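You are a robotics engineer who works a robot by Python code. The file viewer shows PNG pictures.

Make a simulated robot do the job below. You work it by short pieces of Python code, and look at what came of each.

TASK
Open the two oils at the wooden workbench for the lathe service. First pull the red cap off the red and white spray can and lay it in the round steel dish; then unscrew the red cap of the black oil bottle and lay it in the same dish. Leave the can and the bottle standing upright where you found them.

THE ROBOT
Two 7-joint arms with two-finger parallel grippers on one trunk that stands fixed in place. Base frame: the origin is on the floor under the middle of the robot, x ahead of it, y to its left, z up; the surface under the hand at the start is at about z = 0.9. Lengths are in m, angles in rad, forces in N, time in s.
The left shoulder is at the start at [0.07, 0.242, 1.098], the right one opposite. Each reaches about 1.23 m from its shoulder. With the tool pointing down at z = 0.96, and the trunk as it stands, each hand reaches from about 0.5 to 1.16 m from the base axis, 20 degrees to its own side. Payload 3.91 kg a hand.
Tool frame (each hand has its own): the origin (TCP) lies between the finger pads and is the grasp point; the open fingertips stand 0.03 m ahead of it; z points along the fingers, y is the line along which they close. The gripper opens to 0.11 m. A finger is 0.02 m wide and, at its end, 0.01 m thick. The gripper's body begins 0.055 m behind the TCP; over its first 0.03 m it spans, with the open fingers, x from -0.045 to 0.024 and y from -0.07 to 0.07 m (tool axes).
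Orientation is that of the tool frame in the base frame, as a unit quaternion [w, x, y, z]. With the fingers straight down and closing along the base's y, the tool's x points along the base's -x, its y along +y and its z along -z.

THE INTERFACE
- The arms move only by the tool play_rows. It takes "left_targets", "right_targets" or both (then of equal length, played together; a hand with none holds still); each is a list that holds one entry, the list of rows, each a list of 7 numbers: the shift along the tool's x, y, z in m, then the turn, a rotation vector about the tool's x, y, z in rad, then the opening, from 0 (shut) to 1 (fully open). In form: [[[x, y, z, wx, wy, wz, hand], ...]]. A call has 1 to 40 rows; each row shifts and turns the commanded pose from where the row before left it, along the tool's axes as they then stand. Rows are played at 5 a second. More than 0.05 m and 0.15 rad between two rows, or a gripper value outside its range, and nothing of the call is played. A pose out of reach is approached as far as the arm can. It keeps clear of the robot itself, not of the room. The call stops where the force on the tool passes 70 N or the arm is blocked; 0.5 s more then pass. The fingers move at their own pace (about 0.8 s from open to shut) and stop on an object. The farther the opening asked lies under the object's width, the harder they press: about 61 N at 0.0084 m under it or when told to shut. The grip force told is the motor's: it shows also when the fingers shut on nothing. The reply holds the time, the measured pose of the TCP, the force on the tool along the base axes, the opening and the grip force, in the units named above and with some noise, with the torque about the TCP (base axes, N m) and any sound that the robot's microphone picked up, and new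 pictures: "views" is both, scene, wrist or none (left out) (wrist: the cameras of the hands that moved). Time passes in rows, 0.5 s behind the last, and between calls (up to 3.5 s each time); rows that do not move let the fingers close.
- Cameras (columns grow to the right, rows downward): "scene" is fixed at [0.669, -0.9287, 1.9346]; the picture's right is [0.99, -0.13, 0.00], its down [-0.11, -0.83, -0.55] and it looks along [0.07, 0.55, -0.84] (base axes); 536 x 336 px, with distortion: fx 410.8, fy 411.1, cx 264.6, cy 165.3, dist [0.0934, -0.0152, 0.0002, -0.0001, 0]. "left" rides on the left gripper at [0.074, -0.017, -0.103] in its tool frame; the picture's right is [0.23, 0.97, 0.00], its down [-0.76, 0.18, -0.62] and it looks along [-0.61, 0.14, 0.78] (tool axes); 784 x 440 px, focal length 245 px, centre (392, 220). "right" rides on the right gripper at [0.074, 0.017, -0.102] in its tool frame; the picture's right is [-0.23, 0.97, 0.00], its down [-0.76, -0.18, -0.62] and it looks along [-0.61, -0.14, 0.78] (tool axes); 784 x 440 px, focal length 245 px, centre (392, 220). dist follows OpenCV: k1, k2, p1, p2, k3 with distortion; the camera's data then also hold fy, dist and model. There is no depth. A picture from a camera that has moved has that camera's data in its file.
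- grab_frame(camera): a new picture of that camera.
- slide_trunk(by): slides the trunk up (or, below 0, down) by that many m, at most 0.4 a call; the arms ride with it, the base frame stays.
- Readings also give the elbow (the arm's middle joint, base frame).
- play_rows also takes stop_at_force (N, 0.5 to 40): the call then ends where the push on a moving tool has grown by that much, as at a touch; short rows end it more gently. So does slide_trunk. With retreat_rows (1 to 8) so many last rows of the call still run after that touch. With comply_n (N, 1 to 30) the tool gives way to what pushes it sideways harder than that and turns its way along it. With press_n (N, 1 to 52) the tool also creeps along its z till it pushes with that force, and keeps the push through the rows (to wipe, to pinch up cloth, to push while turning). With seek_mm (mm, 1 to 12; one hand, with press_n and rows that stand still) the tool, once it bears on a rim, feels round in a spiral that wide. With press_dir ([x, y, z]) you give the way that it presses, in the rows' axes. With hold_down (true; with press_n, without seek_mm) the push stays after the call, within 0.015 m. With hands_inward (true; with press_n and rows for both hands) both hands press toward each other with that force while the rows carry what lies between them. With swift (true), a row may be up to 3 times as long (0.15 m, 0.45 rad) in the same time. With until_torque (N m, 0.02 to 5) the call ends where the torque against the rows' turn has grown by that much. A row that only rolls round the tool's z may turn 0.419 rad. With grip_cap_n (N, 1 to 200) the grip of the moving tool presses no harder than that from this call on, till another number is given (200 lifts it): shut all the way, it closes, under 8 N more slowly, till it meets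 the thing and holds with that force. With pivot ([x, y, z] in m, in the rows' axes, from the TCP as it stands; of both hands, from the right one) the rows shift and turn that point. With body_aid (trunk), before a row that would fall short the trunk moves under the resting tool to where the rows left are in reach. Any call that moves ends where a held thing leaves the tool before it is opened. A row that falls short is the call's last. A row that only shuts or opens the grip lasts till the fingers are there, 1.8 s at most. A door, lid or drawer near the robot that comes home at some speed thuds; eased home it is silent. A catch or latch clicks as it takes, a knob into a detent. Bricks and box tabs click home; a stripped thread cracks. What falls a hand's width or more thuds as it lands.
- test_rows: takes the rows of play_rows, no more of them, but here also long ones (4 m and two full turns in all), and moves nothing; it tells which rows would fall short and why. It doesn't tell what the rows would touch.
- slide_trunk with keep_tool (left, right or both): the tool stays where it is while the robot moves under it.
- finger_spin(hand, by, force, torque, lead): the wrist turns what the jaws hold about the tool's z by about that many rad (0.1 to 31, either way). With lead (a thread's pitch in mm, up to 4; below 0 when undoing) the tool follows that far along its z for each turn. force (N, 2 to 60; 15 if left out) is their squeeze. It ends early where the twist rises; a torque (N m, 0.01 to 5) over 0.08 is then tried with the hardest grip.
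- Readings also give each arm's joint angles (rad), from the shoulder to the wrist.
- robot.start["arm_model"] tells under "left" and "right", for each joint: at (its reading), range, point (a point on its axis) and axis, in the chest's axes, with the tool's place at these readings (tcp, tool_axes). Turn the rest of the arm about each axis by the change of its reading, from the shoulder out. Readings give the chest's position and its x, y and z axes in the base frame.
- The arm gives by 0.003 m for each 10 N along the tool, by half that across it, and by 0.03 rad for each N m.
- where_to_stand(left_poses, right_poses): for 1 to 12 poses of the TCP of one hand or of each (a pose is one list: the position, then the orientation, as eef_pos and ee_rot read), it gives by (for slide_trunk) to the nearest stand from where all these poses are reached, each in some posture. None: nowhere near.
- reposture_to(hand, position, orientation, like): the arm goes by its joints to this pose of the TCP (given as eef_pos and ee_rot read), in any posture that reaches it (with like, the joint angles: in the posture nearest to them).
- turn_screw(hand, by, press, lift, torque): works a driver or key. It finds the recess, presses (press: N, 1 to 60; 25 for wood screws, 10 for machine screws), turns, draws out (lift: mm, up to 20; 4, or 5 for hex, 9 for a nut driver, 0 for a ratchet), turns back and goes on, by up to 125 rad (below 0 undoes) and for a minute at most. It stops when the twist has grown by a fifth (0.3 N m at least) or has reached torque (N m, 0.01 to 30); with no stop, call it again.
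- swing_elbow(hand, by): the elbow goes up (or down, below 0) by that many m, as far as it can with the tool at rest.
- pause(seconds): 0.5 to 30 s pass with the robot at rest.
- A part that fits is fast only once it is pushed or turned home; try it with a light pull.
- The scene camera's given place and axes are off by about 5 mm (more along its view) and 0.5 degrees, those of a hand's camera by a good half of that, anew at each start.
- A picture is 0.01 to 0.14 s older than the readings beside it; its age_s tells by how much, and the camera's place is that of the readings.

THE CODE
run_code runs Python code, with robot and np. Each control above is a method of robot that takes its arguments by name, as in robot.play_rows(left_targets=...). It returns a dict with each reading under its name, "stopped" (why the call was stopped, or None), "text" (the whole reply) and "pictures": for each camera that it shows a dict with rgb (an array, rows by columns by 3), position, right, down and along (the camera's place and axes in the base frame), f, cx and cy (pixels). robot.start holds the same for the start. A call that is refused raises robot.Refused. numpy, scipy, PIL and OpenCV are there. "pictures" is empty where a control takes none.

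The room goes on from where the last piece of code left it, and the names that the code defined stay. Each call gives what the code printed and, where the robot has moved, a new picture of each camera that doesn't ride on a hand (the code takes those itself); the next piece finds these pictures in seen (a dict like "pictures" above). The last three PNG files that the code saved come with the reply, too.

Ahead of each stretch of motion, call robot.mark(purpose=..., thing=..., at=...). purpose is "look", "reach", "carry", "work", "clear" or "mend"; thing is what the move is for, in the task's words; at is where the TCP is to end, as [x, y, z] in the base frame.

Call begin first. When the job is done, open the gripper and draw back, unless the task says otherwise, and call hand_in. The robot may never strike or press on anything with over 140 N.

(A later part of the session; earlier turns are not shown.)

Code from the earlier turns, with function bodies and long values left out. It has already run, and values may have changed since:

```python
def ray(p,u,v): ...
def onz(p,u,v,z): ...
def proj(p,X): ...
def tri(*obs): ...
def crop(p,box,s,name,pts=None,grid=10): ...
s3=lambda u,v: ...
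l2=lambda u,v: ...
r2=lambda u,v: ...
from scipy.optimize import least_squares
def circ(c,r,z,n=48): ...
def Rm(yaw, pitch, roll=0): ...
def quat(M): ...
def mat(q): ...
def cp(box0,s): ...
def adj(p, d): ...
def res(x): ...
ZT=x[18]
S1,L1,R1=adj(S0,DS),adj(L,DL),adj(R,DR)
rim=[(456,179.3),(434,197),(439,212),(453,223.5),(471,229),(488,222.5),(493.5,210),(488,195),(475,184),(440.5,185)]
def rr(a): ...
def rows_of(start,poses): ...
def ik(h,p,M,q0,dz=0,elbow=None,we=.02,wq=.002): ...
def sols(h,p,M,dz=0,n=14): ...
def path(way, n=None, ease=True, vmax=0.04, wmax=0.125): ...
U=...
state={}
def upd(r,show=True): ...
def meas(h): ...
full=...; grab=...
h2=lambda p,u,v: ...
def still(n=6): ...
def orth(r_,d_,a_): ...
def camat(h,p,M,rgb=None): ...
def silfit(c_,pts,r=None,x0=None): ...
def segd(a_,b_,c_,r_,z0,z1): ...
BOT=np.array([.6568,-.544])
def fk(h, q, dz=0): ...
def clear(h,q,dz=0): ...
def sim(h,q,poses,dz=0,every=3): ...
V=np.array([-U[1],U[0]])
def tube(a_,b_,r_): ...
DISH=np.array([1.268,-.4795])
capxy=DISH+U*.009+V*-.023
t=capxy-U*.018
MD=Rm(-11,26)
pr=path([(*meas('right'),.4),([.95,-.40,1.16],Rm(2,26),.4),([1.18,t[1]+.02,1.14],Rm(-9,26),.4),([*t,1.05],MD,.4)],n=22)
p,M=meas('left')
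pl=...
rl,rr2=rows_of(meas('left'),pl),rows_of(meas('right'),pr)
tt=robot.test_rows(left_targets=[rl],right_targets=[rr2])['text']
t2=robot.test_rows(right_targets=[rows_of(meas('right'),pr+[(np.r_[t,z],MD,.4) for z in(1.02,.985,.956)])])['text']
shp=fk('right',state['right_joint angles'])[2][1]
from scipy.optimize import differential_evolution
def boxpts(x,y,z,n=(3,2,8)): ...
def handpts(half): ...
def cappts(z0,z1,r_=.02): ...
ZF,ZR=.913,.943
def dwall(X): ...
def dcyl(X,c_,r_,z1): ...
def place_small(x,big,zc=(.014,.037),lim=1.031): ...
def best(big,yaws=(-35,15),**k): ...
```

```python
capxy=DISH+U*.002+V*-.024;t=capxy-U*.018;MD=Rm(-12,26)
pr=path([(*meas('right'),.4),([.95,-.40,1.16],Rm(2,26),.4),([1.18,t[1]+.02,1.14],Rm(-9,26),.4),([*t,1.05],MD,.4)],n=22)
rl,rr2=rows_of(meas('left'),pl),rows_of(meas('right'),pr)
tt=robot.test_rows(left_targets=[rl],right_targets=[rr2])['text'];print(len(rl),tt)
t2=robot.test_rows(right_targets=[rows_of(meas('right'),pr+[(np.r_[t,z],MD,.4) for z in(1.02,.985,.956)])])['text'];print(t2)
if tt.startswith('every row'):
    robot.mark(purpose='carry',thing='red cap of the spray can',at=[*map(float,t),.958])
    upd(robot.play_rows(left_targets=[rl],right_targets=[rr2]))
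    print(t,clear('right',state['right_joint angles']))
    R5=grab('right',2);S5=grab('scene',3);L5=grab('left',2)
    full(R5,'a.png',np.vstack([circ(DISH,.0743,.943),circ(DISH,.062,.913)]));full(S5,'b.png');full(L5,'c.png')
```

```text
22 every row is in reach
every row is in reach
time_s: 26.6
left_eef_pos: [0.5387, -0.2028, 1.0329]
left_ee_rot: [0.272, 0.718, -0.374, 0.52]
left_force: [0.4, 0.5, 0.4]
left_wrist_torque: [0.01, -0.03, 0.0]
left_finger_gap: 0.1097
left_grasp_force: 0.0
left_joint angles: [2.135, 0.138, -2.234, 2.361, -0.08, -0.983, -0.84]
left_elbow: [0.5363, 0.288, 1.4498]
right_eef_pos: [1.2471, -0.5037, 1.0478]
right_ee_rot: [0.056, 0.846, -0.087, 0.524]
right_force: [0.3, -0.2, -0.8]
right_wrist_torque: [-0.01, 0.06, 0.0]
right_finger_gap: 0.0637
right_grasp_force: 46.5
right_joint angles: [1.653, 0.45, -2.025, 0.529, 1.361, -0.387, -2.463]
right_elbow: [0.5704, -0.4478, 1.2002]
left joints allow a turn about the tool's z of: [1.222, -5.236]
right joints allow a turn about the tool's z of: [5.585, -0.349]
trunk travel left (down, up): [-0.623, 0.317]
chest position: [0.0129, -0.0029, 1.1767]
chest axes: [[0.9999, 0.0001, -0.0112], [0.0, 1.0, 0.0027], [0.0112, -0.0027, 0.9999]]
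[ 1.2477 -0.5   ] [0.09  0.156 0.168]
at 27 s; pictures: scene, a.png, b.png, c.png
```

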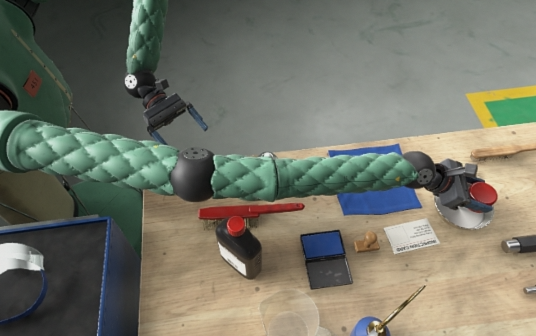

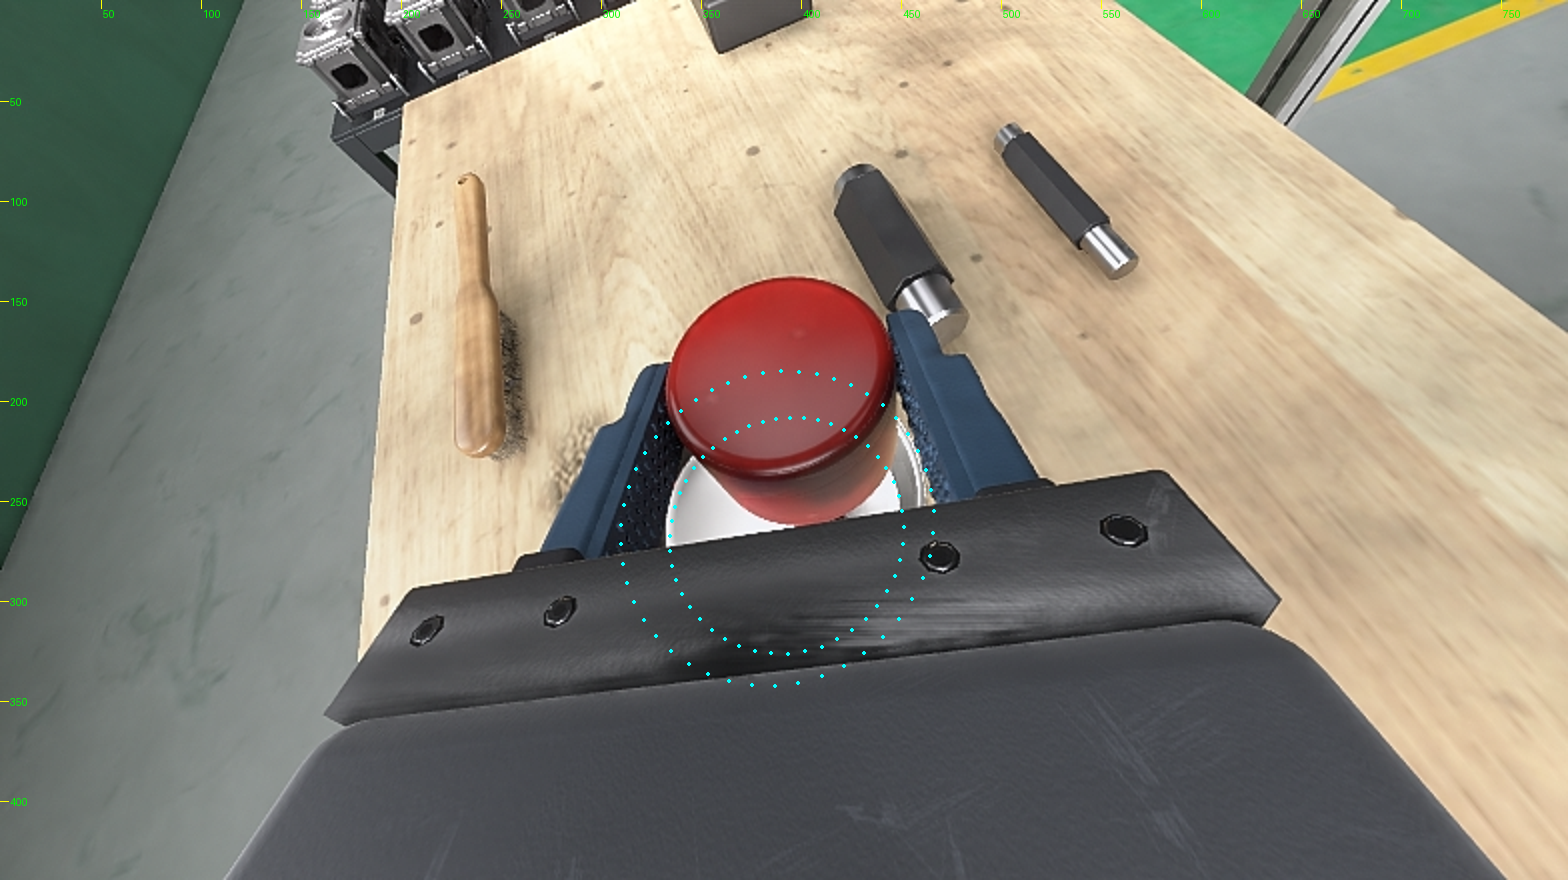

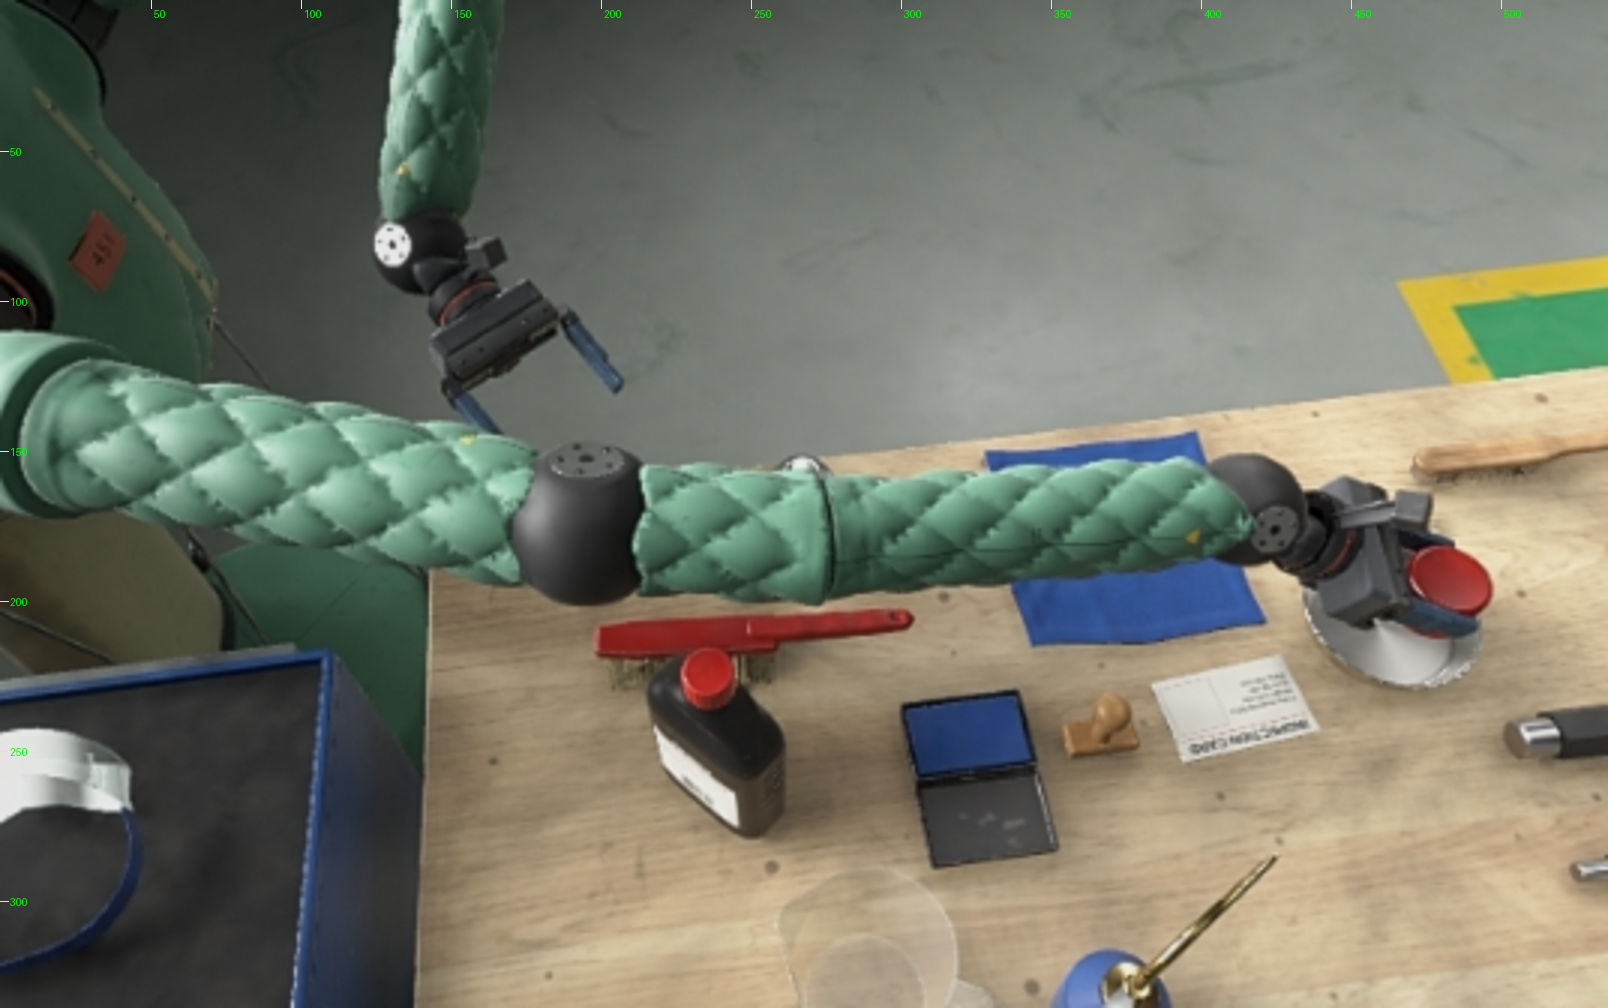

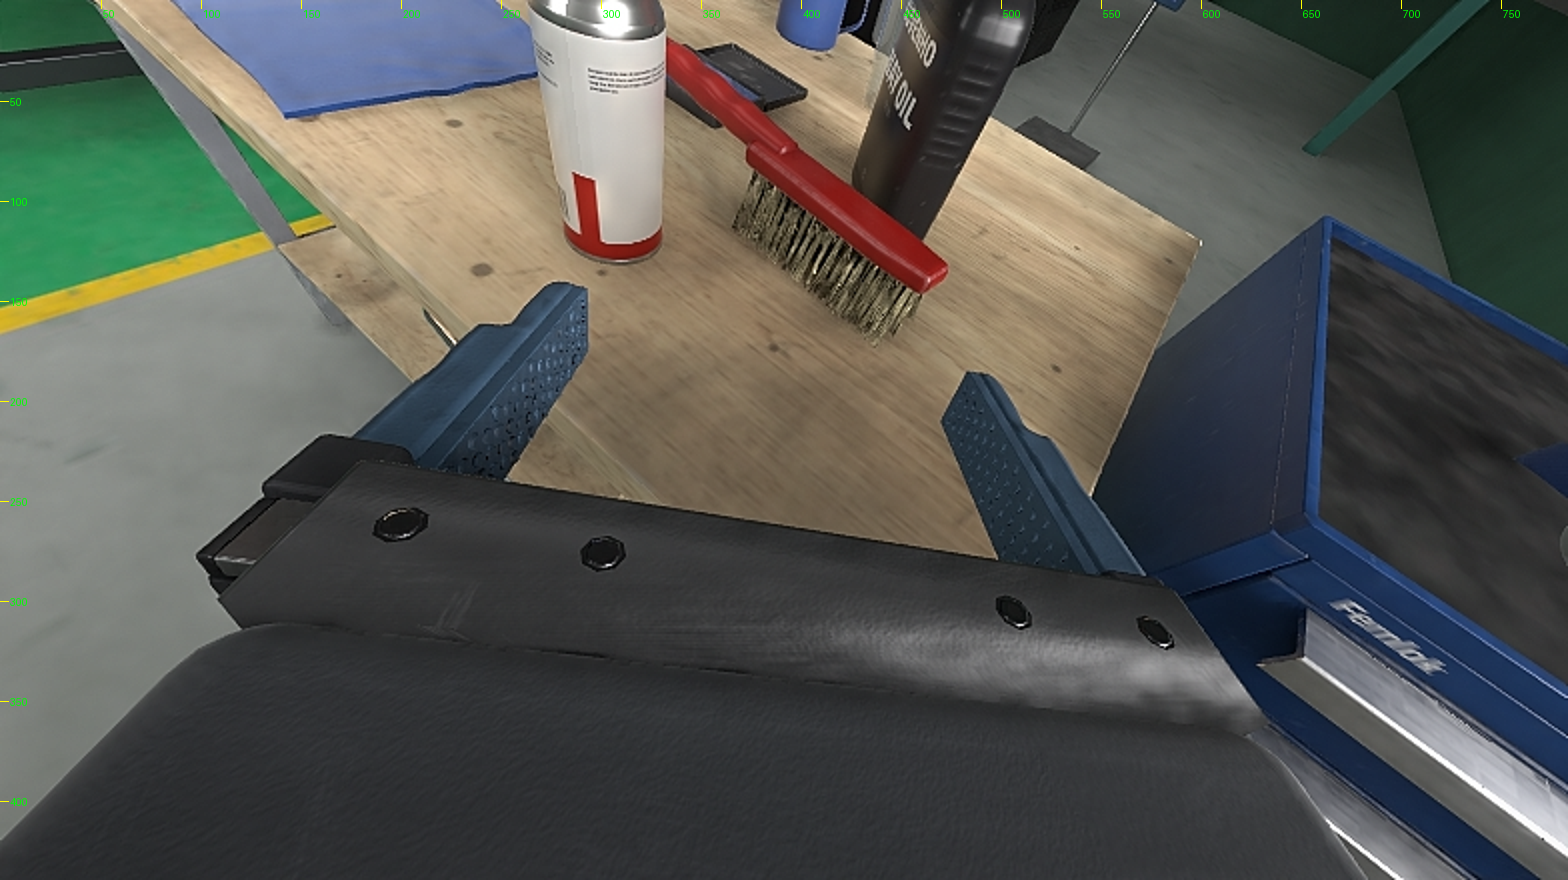

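```python
DISH=np.array([1.2683,-.478])
capxy=DISH+U*.005+V*-.023;t=capxy-U*.018
p,M=meas('right')
pr=path([(p,M,.4),([*t,1.0],M,.4),([*t,.972],M,.4)],n=6)
sim('right',state['right_joint angles'],pr+[(np.r_[t,.956],M,.4)],0,1)
robot.mark(purpose='carry',thing='red cap of the spray can',at=[*map(float,t),.957])
r=upd(robot.play_rows(right_targets=[rows_of((p,M),pr)]))
p,M=meas('right');print(t)
if r['stopped'] is None and np.linalg.norm(state['right_force'])<3 and np.linalg.norm(p[:2]-t)<.006:
    r=upd(robot.play_rows(right_targets=[[[*(M.T@[0,0,-.0025]),0,0,0,.4]]*9],stop_at_force=2.5))
print(clear('right',state['right_joint angles']))
R6=grab('right',2);S6=grab('scene',3)
full(R6,'a.png',np.vstack([circ(DISH,.0743,.943),circ(DISH,.062,.913)]));full(S6,'b.png')
```

```text
0 [ 1.248 -0.503  1.042] [ 1.64  0.44 -2.02  0.52  1.36 -0.38 -2.46] [ 0.586 -0.448  1.19 ] 0.0 [0.089 0.151 0.162]
1 [ 1.25  -0.5    1.028] [ 1.63  0.43 -2.02  0.5   1.36 -0.37 -2.46] [ 0.588 -0.442  1.181] 0.0 [0.089 0.141 0.151]
2 [ 1.251 -0.498  1.01 ] [ 1.6   0.42 -2.02  0.47  1.36 -0.35 -2.46] [ 0.59  -0.435  1.17 ] 0.0 [0.089 0.129 0.137]
3 [ 1.251 -0.498  0.992] [ 1.58  0.41 -2.02  0.45  1.37 -0.33 -2.46] [ 0.592 -0.43   1.158] 0.0 [0.09  0.118 0.125]
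4 [ 1.251 -0.498  0.978] [ 1.56  0.4  -2.02  0.44  1.37 -0.32 -2.47] [ 0.593 -0.426  1.149] 0.0 [0.092 0.111 0.115]
5 [ 1.251 -0.498  0.972] [ 1.55  0.4  -2.02  0.43  1.37 -0.32 -2.47] [ 0.594 -0.424  1.145] 0.0 [0.094 0.107 0.111]
6 [ 1.251 -0.498  0.956] [ 1.53  0.39 -2.01  0.4   1.38 -0.3  -2.49] [ 0.595 -0.418  1.133] 0.0 [0.099 0.098 0.099]
time_s: 28.2
left_eef_pos: [0.5387, -0.2027, 1.0327]
left_ee_rot: [0.272, 0.718, -0.374, 0.52]
left_force: [-0.8, 0.4, -0.3]
left_wrist_torque: [0.01, -0.01, 0.0]
left_finger_gap: 0.1097
left_grasp_force: 0.0
left_joint angles: [2.135, 0.138, -2.234, 2.361, -0.08, -0.983, -0.84]
left_elbow: [0.5363, 0.288, 1.4498]
right_eef_pos: [1.2541, -0.4985, 0.9713]
right_ee_rot: [0.052, 0.848, -0.088, 0.52]
right_force: [0.5, 0.0, 1.0]
right_wrist_torque: [0.0, -0.02, 0.0]
right_finger_gap: 0.0637
right_grasp_force: 46.5
right_joint angles: [1.532, 0.386, -1.939, 0.382, 1.41, -0.333, -2.578]
right_elbow: [0.5828, -0.4138, 1.146]
right joints allow a turn about the tool's z of: [5.934, -0.175]
trunk travel left (down, up): [-0.623, 0.317]
chest position: [0.0132, -0.0026, 1.1767]
chest axes: [[0.9999, 0.0, -0.0115], [0.0, 1.0, 0.0024], [0.0115, -0.0024, 0.9999]]
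[ 1.2511 -0.4981]
time_s: 31.9
left_eef_pos: [0.5392, -0.2036, 1.0327]
left_ee_rot: [0.271, 0.72, -0.374, 0.518]
left_force: [0.6, -1.1, 0.2]
left_wrist_torque: [0.02, 0.0, -0.02]
left_finger_gap: 0.1097
left_grasp_force: 0.1
left_joint angles: [2.133, 0.138, -2.234, 2.361, -0.082, -0.983, -0.84]
left_elbow: [0.5393, 0.2859, 1.4469]
right_eef_pos: [1.2482, -0.496, 0.9563]
right_ee_rot: [0.054, 0.846, -0.087, 0.523]
right_force: [-0.8, -0.3, 0.0]
right_wrist_torque: [0.0, 0.01, 0.03]
right_finger_gap: 0.0637
right_grasp_force: 46.4
right_joint angles: [1.332, 0.394, -1.009, 0.45, 0.663, -0.485, -2.704]
right_elbow: [0.5735, -0.4238, 1.0754]
right joints allow a turn about the tool's z of: [6.109, -0.175]
trunk travel left (down, up): [-0.623, 0.317]
chest position: [0.0128, -0.0033, 1.1772]
chest axes: [[0.9999, 0.0, -0.0115], [0.0, 1.0, 0.003], [0.0115, -0.003, 0.9999]]
stopped in row 7 (right hand): the force on the tool changed by as much as was asked; the commanded pose now lies on the row's line, as far along as the tool got
[0.093 0.096 0.079]
at 32 s; pictures: scene, a.png, b.png
```

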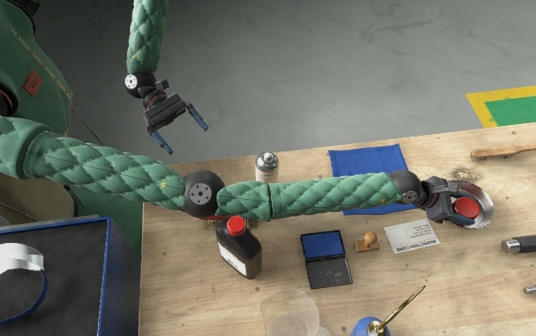

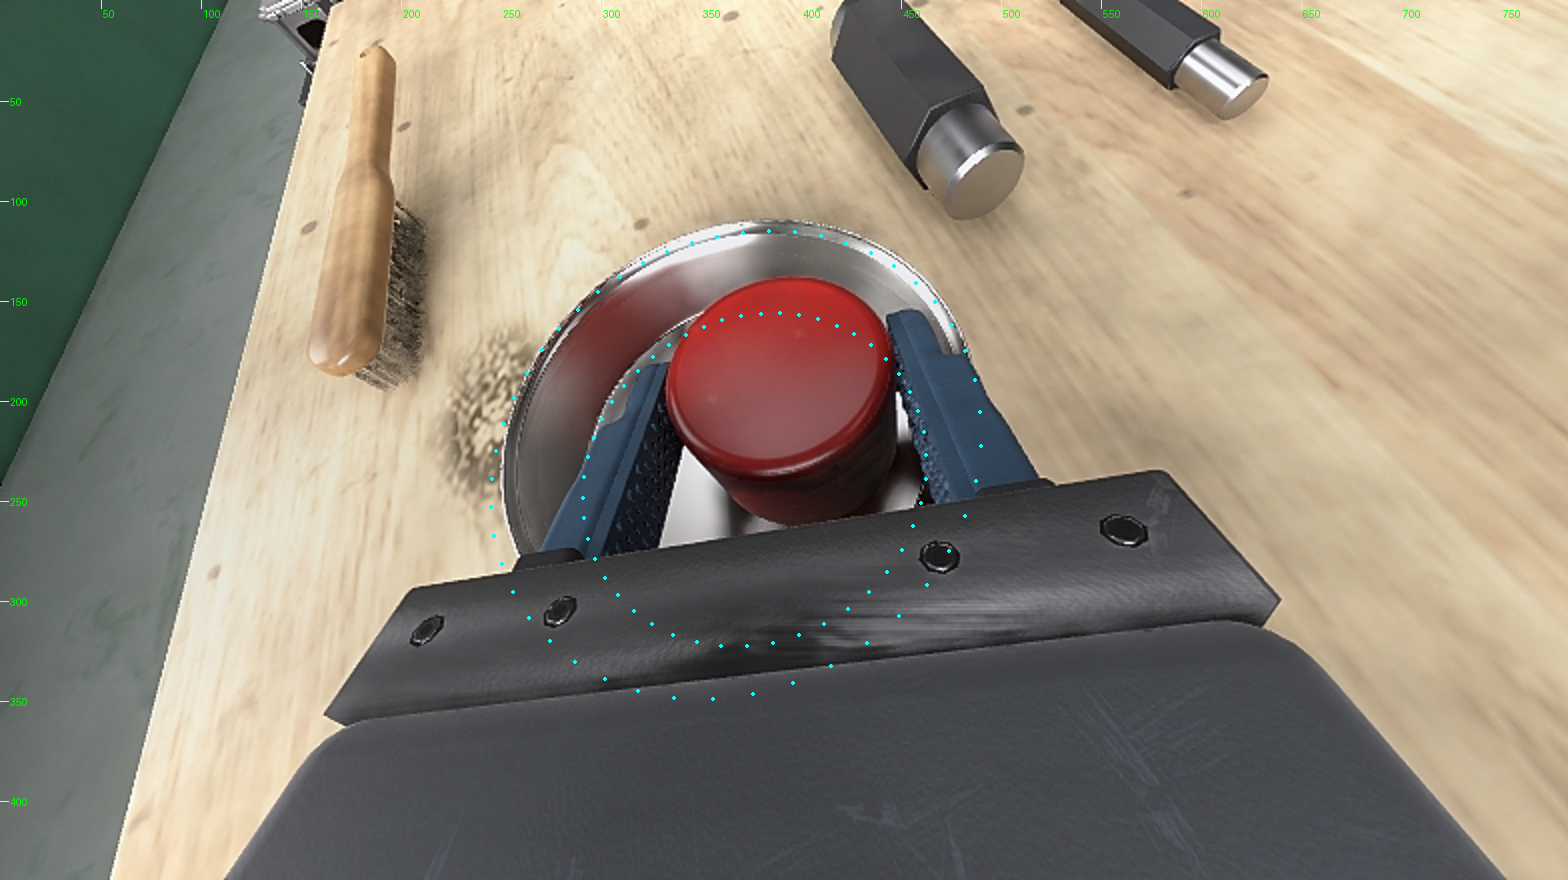

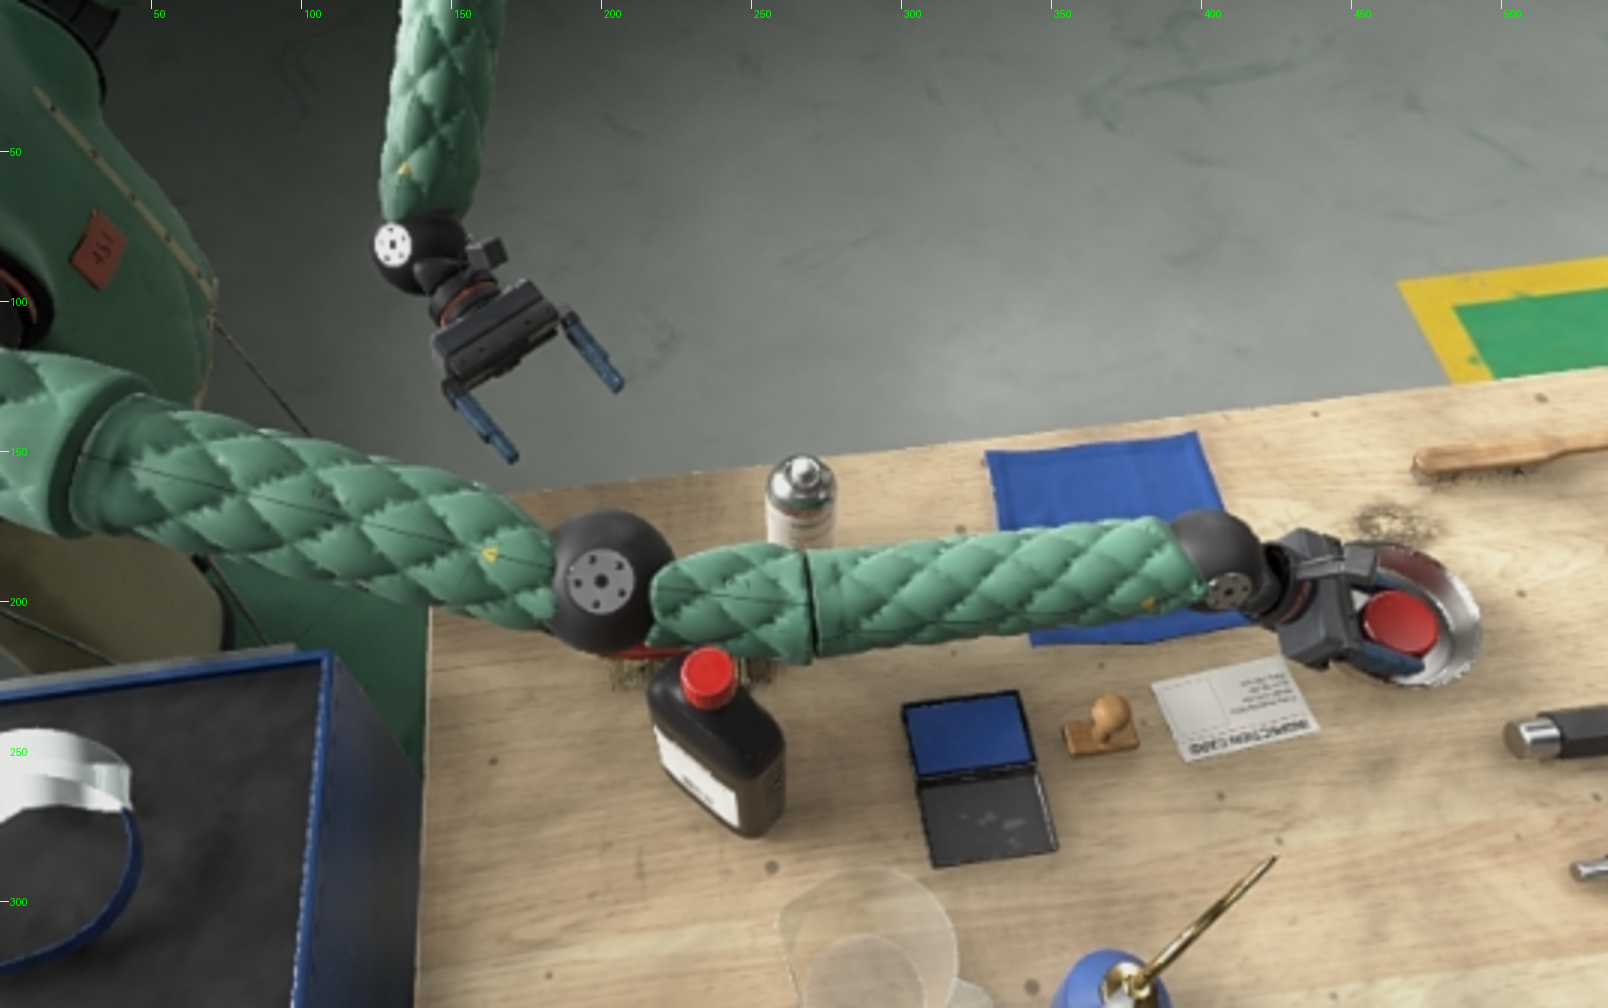

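```python
Rc=camat('right',*meas('right'),R6['rgb'])
rim6=[h2(R6,*q)[1:] for q in[(770,219),(860,234),(930,283),(970,350),(690,232),(610,277),(545,347),(510,420),(501,480),(516,550)]]
fl6=[h2(R6,*q)[1:] for q in[(697,315),(660,336),(620,378),(600,415)]]
fl5=[h2(R5,*q)[1:] for q in[(667,530),(672,495),(692,458),(899,505),(893,470)]]
flS=[(451,188.3),(442,191.5),(436,199),(461,189.3),(470,193.3),(479,200.5),(484,211),(482.5,220),(476,226.5)]
def cfit(sets,x0):
    def rr(a_):
        Q=np.array([onz(c_,u,v,a_[3]) for c_,ps in sets for u,v in ps]);return np.hypot(Q[:,0]-a_[0],Q[:,1]-a_[1])-a_[2]
    f=least_squares(rr,x0);return f.x,np.abs(f.fun).max()
print('rim',cfit([(Rc,rim6),(S1,rim)],[*DISH,.075,.943]))
print('rim',cfit([(R6,rim6),(S1,rim)],[*DISH,.075,.943]))
print('floor',cfit([(Rc,fl6),(R5,fl5),(S1,flS)],[*DISH,.062,.913]))
print('cap',meas('right')[0][:2]+.018*np.array([np.cos(-.21),np.sin(-.21)]))
p,M=meas('right')
for d in(0,.003,.006,.01,.02):print(d,robot.test_rows(right_targets=[[[*(M.T@np.r_[U*d,0]),0,0,0,.4]]])['text'][:110])
crop(S6,(420,165,510,240),11,'c.png',pts=np.array([onz(S1,u,v,.943) for u,v in rim]))
crop(R6,(240,95,510,290),5,'a.png')
```

```text
rim (array([ 1.2682, -0.4804,  0.0739,  0.9437]), np.float64(0.002366913638948087))
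rim (array([ 1.2674, -0.4814,  0.0737,  0.9461]), np.float64(0.003425556427010132))
floor (array([ 1.2685, -0.4796,  0.062 ,  0.9163]), np.float64(0.0024941974094517955))
cap [ 1.2658 -0.4998]
0 every row is in reach
0.003 every row is in reach
0.006 right hand would fall short: row 1 (row 1: the arm is stretched; short by 0.004 m and 0.0 rad; the last pose i
0.01 right hand would fall short: row 1 (row 1: the arm is stretched; short by 0.008 m and 0.0 rad; the last pose i
0.02 right hand would fall short: row 1 (row 1: the arm is stretched; short by 0.018 m and 0.0 rad; no clear postur
at 32 s; pictures: scene, c.png, a.png
```

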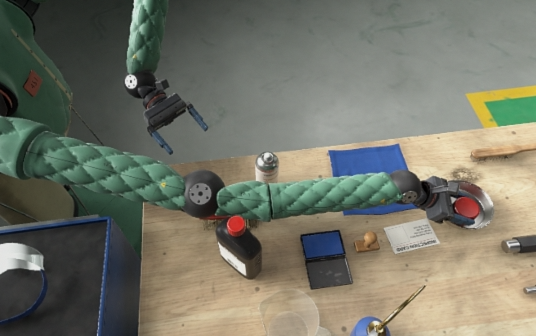

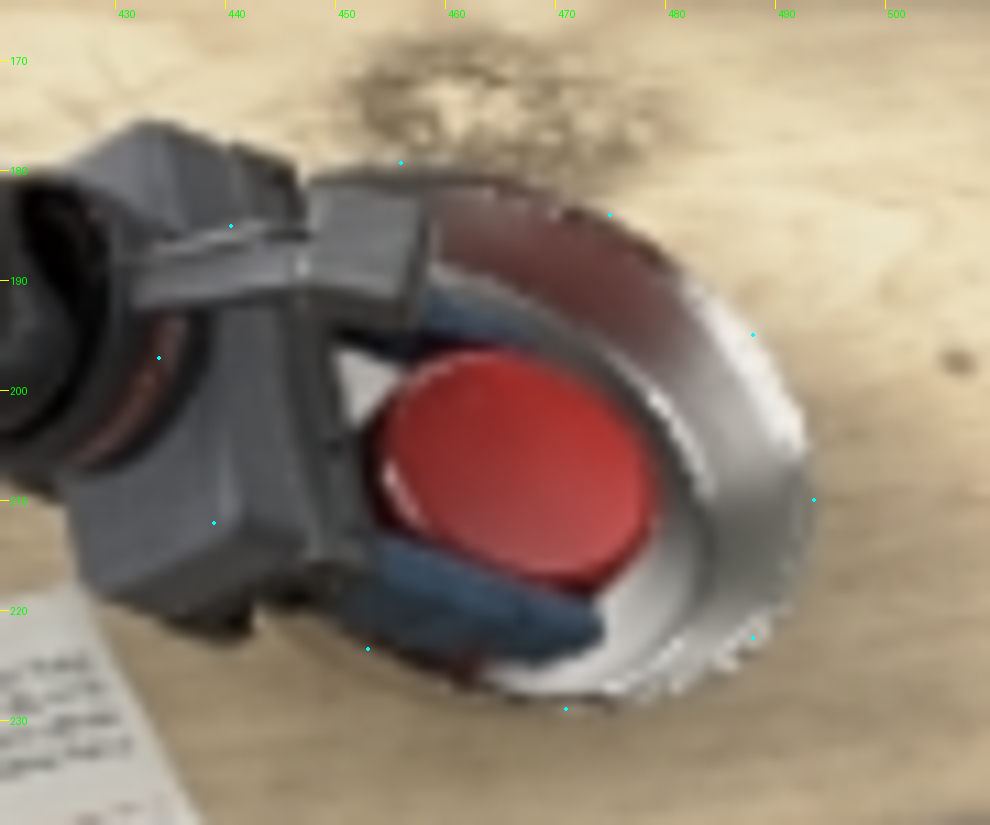

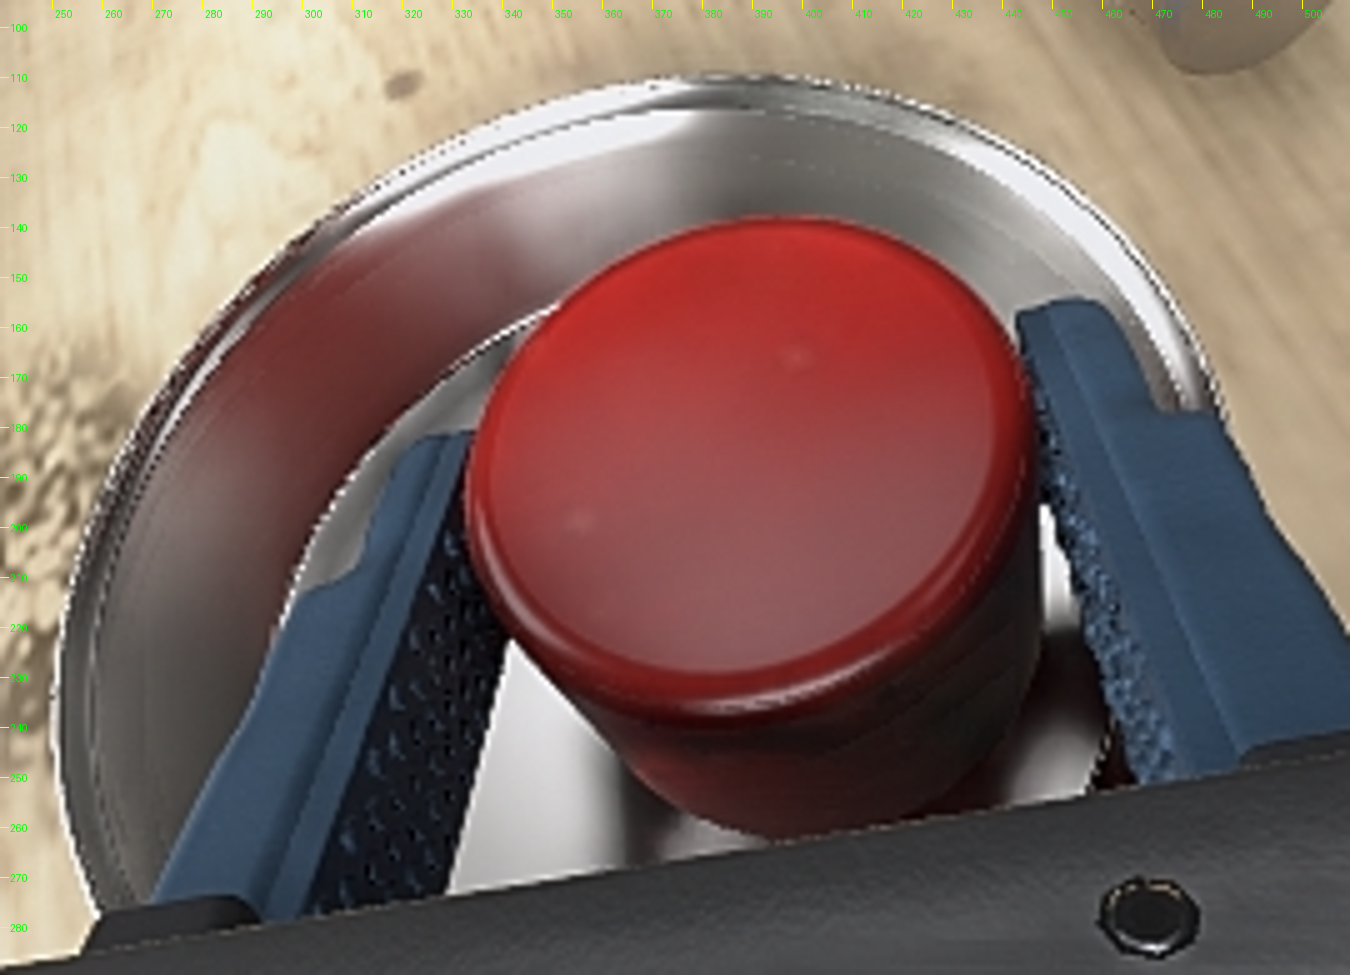

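```python
DISH=np.array([1.2684,-.4798]);ZF,ZR=.914,.944
def dwall(X):
    r_=np.hypot(*(X[:,:2]-DISH).T);a_=np.array([.062,ZF]);b_=np.array([.0715,ZR]);Pq=np.stack([r_,X[:,2]],1)
    t_=np.clip((Pq-a_)@(b_-a_)/((b_-a_)@(b_-a_)),0,1);return np.linalg.norm(Pq-a_-t_[:,None]*(b_-a_),axis=1)
p,M=meas('right');print('wrist now',np.linalg.norm(p-M[:,2]*.19-shp))
def best(big,bounds,**k):
    def cost(x):
        p,M,c_,ov=place_small(x,big,**k);return -c_.min()+3*max(ov,0)+3*max(np.hypot(x[0],x[1])-.045,0)
    f=differential_evolution(cost,bounds,seed=1,maxiter=80,popsize=14,tol=1e-3,polish=False)
    return f.x,place_small(f.x,big,**k)
BIG=np.array([1.2658,-.4998])
for big in(BIG,BIG-V*.007):
  for zc in[(.012,.035),(.017,.04)]:
    for pb in(42,36):
        x,o=best(big,[(-.045,.0),(-.04,.045),(-40,15),(pb,55),(-50,50)],zc=zc,lim=1.026);print(zc,x,o[0],o[2],o[3].round(4))
# way back after a trunk lift
DZ2=.14
preB=np.r_[BOT,1.215]+[-.0,0,0]
for yaw in(-10,-60,-100):
    qb,e_=ik('right',preB,Rm(yaw,90),np.array([1.9,1.3,-1.9,1.8,1.4,-1.5,-1.5]),DZ2);print(yaw,qb,e_)
q0=np.array(state['right_joint angles'])
for s_ in np.linspace(0,1,11):
    q=q0*(1-s_)+qb*s_;pp,MM,pts,_=fk('right',q,DZ2);print(round(s_,1),pp,pts[3],clear('right',q,DZ2))
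```

```text
wrist now 1.032719212611075
(0.012, 0.035) [ -0.0395   0.0192 -23.5371  43.8964  10.534 ] [ 1.2178 -0.4466  0.9536] [0.0013 0.0013 0.0105] -0.0
(0.012, 0.035) [ -0.0287   0.0289 -16.2795  36.034   23.6935] [ 1.2275 -0.4406  0.9517] [0.001  0.0012 0.0051] -0.0091
(0.017, 0.04) [-0.0285  0.0329 -9.6117 42.8194 20.5347] [ 1.2261 -0.4385  0.9568] [0.0024 0.0024 0.0102] -0.0
(0.017, 0.04) [ -0.0225   0.0366 -14.5226  39.5994  21.1217] [ 1.2321 -0.4341  0.9558] [0.0023 0.0023 0.0095] -0.0003
(0.012, 0.035) [ -0.0398   0.0127 -20.0528  45.0158  10.6008] [ 1.2162 -0.4541  0.9539] [0.0015 0.0018 0.0105] -0.0001
(0.012, 0.035) [ -0.0305   0.0207 -28.6863  36.8233   1.9356] [ 1.226  -0.4446  0.952 ] [0.0017 0.0019 0.0141] -0.0005
(0.017, 0.04) [ -0.0338   0.018  -18.4748  44.2809  24.0625] [ 1.2193 -0.4492  0.9572] [0.0015 0.0016 0.0092] -0.0002
(0.017, 0.04) [ -0.0284   0.0232 -19.0619  41.8143  12.5058] [ 1.2249 -0.4447  0.9566] [0.003 0.003 0.013] -0.0001
-10 [ 1.9643  1.3819 -1.8271  1.9329  1.6763 -1.6591 -2.4211] 1.5508577883322278e-05
-60 [ 1.9726  1.3815 -1.8365  1.9329  1.6774 -1.6574 -1.5487] 4.335407968439219e-06
-100 [ 1.9794  1.3812 -1.8442  1.9329  1.6782 -1.656  -0.8509] 1.1258144052021874e-05
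0.0 [ 1.2481 -0.4943  1.0971] [ 0.5831 -0.4242  1.2084] [0.12  0.161 0.181]
0.1 [ 1.2349 -0.5146  1.1779] [ 0.5695 -0.4725  1.2417] [0.127 0.226 0.244]
0.2 [ 1.2078 -0.5285  1.24  ] [ 0.549  -0.5189  1.2733] [0.156 0.284 0.302]
0.3 [ 1.1691 -0.5385  1.2826] [ 0.5221 -0.563   1.3022] [0.191 0.336 0.353]
0.4 [ 1.1202 -0.5462  1.3067] [ 0.4893 -0.6042  1.3272] [0.227 0.38  0.397]
0.5 [ 1.062  -0.5526  1.3141] [ 0.4511 -0.6423  1.3476] [0.259 0.413 0.431]
0.6 [ 0.9951 -0.5577  1.3077] [ 0.4085 -0.6767  1.3627] [0.283 0.433 0.452]
0.7 [ 0.9201 -0.5607  1.2908] [ 0.3622 -0.707   1.3717] [0.297 0.439 0.459]
0.8 [ 0.8377 -0.5603  1.2673] [ 0.3135 -0.733   1.3741] [0.299 0.431 0.452]
0.9 [ 0.7494 -0.5551  1.2409] [ 0.2633 -0.7542  1.3698] [0.29  0.416 0.437]
1.0 [ 0.6568 -0.544   1.215 ] [ 0.2128 -0.7704  1.3586] [0.274 0.404 0.423]
at 32 s; pictures: none, as the robot has not moved
```

```python
p,M=meas('right')
robot.mark(purpose='clear',thing='red cap of the spray can',at=(p+[0,0,DZ2]).tolist())
r=upd(robot.play_rows(right_targets=[[[0,0,0,0,0,0,.645],[0,-.001,0,0,0,0,.645]]]),False)
print(state['right_eef_pos'],state['right_finger_gap'],state['right_grasp_force'],state['right_force'],state['right_elbow'],r['stopped'])
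if state['right_grasp_force']<3:
    r=upd(robot.slide_trunk(by=DZ2))
    R7=grab('right',3);S7=grab('scene',3);pose7=meas('right')
    full(R7,'a.png',np.vstack([circ(DISH,.074,.944),circ(DISH,.062,.914),circ(BIG,.032,.96)]));full(S7,'b.png')
```

```text
[1.2466, -0.4957, 0.9573] 0.0706 0.1 [0.2, 0.2, 0.5] [0.5683, -0.4236, 1.0741] None
time_s: 36.3
left_eef_pos: [0.5365, -0.2032, 1.1725]
left_ee_rot: [0.271, 0.72, -0.374, 0.518]
left_force: [0.5, -0.3, -0.3]
left_wrist_torque: [-0.01, 0.02, 0.02]
left_finger_gap: 0.1097
left_grasp_force: 0.0
left_joint angles: [2.135, 0.138, -2.234, 2.363, -0.08, -0.984, -0.84]
left_elbow: [0.5372, 0.2869, 1.5871]
right_eef_pos: [1.2481, -0.4949, 1.0971]
right_ee_rot: [0.056, 0.845, -0.09, 0.523]
right_force: [-0.7, -0.7, 1.1]
right_wrist_torque: [0.0, 0.01, -0.02]
right_finger_gap: 0.0706
right_grasp_force: 0.1
right_joint angles: [1.326, 0.412, -1.026, 0.485, 0.639, -0.503, -2.653]
right_elbow: [0.5673, -0.4304, 1.2126]
trunk travel left (down, up): [-0.763, 0.177]
chest position: [0.0151, -0.0035, 1.3165]
chest axes: [[0.9999, 0.0, -0.0115], [0.0, 1.0, 0.0025], [0.0115, -0.0025, 0.9999]]
at 36 s; pictures: scene, a.png, b.png
```

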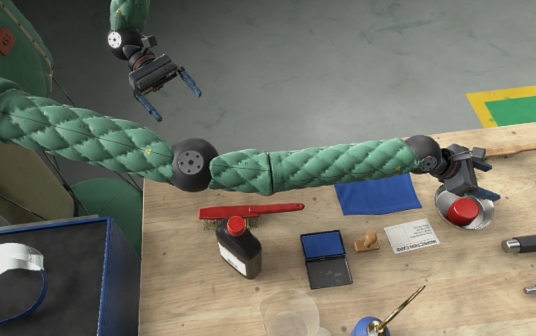

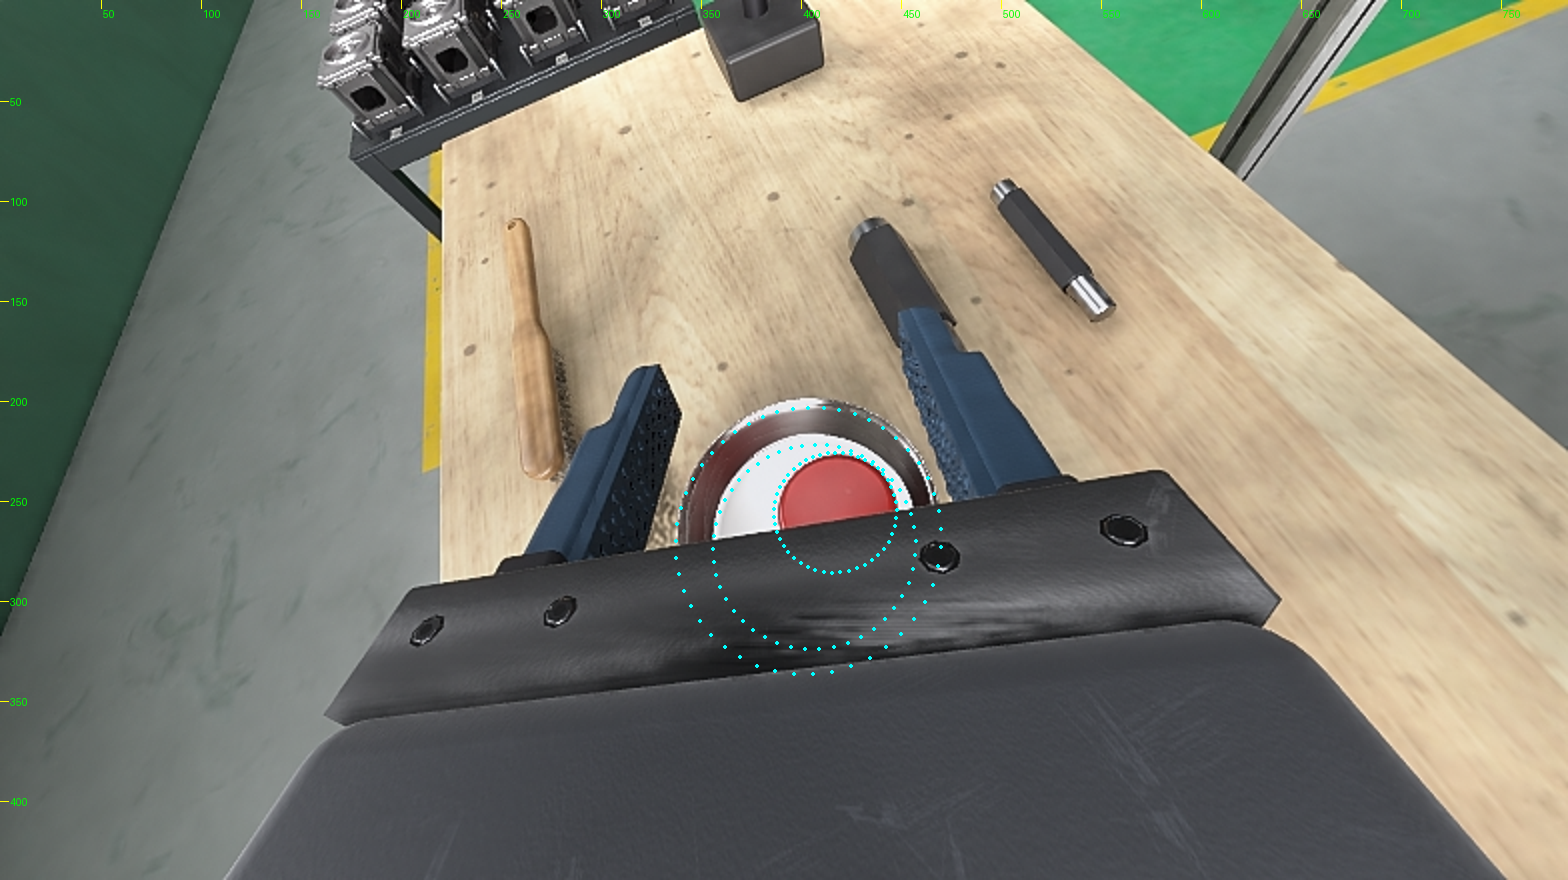

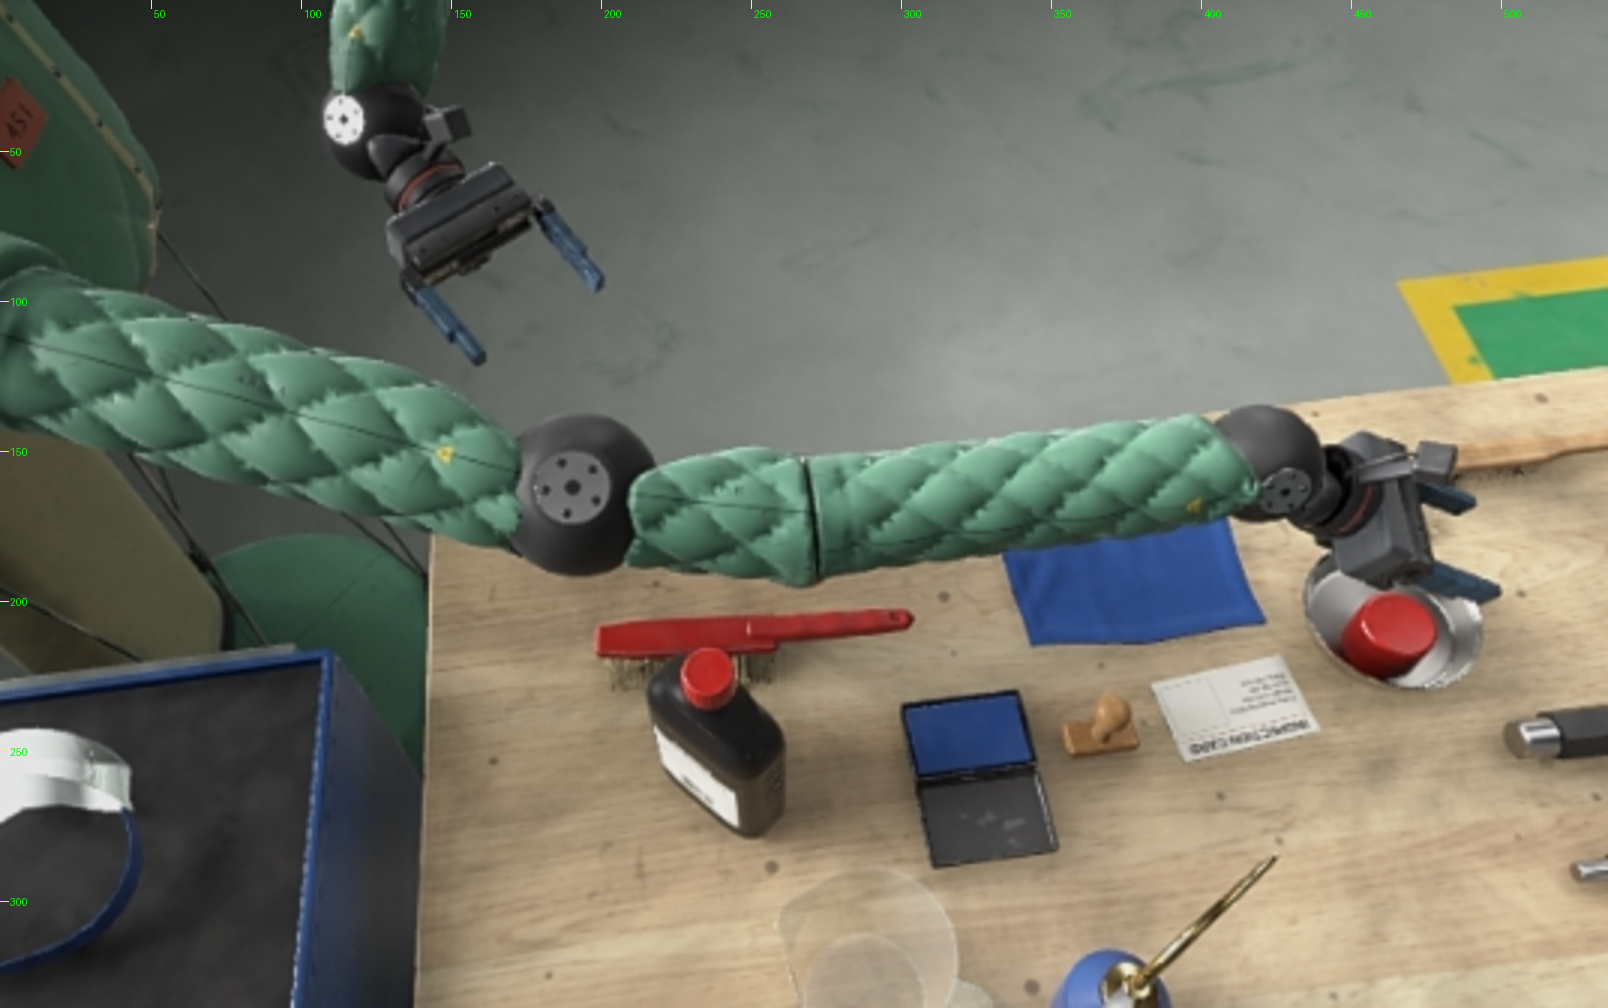

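```python
crop(S7,(420,165,510,240),11,'c.png',pts=np.vstack([np.array([onz(S1,u,v,.943) for u,v in rim]),circ(BIG,.032,.96),circ(BIG,.032,.914)]))
MB=Rm(-110,90);preB=np.r_[BOT,1.215]
qb,e_=ik('right',preB,MB,np.array([2.1,1.38,-2.0,1.93,1.68,-1.65,-.7]));print(qb,e_)
robot.mark(purpose='reach',thing='red cap of the oil bottle',at=[*map(float,BOT),1.14])
upd(robot.reposture_to(hand='right',position=preB.tolist(),orientation=quat(MB),like=qb.tolist()))
R8=grab('right',3);L8=grab('left',3);S8=grab('scene',3)
def rbox(c_,hd,hl,hw,z,rc_=.014):
    o=[]
    for sx,sy,a0 in[(1,1,0),(-1,1,90),(-1,-1,180),(1,-1,270)]:
        for a_ in np.radians(a0+np.linspace(0,90,5)):o.append([sx*(hl-rc_)+rc_*np.cos(a_),sy*(hw-rc_)+rc_*np.sin(a_)])
    for x_ in np.linspace(-hl+rc_,hl-rc_,10):o+=[[x_,hw],[x_,-hw]]
    h_=np.radians(hd);o=np.array(o)@np.array([[np.cos(h_),np.sin(h_)],[-np.sin(h_),np.cos(h_)]])+c_
    return np.c_[o,np.full(len(o),z)]
bp=np.vstack([rbox(BOT,-48,.058,.026,ZT),rbox(BOT,-48,.058,.026,1.05),circ(BOT,.0195,1.127),circ(BOT,.02,1.104)])
full(R8,'a.png',bp);full(L8,'b.png',bp)
```

```text
[ 2.1077  1.3763 -1.9878  1.9379  1.6954 -1.6305 -0.6779] 4.537552996123806e-07
time_s: 41.6
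left_eef_pos: [0.5399, -0.2037, 1.1737]
left_ee_rot: [0.271, 0.719, -0.373, 0.519]
left_force: [0.7, 0.2, -0.1]
left_wrist_torque: [0.01, -0.02, 0.0]
left_finger_gap: 0.1097
left_grasp_force: 0.0
left_joint angles: [2.133, 0.147, -2.238, 2.36, -0.089, -0.976, -0.838]
left_elbow: [0.5369, 0.2918, 1.5855]
right_eef_pos: [0.6567, -0.5431, 1.2152]
right_ee_rot: [-0.002, -0.575, 0.818, 0.002]
right_force: [0.9, 0.0, -0.6]
right_wrist_torque: [-0.03, -0.01, 0.01]
right_finger_gap: 0.0706
right_grasp_force: 0.0
right_joint angles: [2.0, 1.372, -1.869, 1.93, 1.686, -1.656, -0.674]
right_elbow: [0.2047, -0.7679, 1.3675]
trunk travel left (down, up): [-0.763, 0.177]
chest position: [0.0095, -0.0053, 1.3158]
chest axes: [[1.0, 0.0, -0.0079], [0.0, 1.0, 0.0046], [0.0079, -0.0046, 1.0]]
at 42 s; pictures: scene, c.png, a.png, b.png
```

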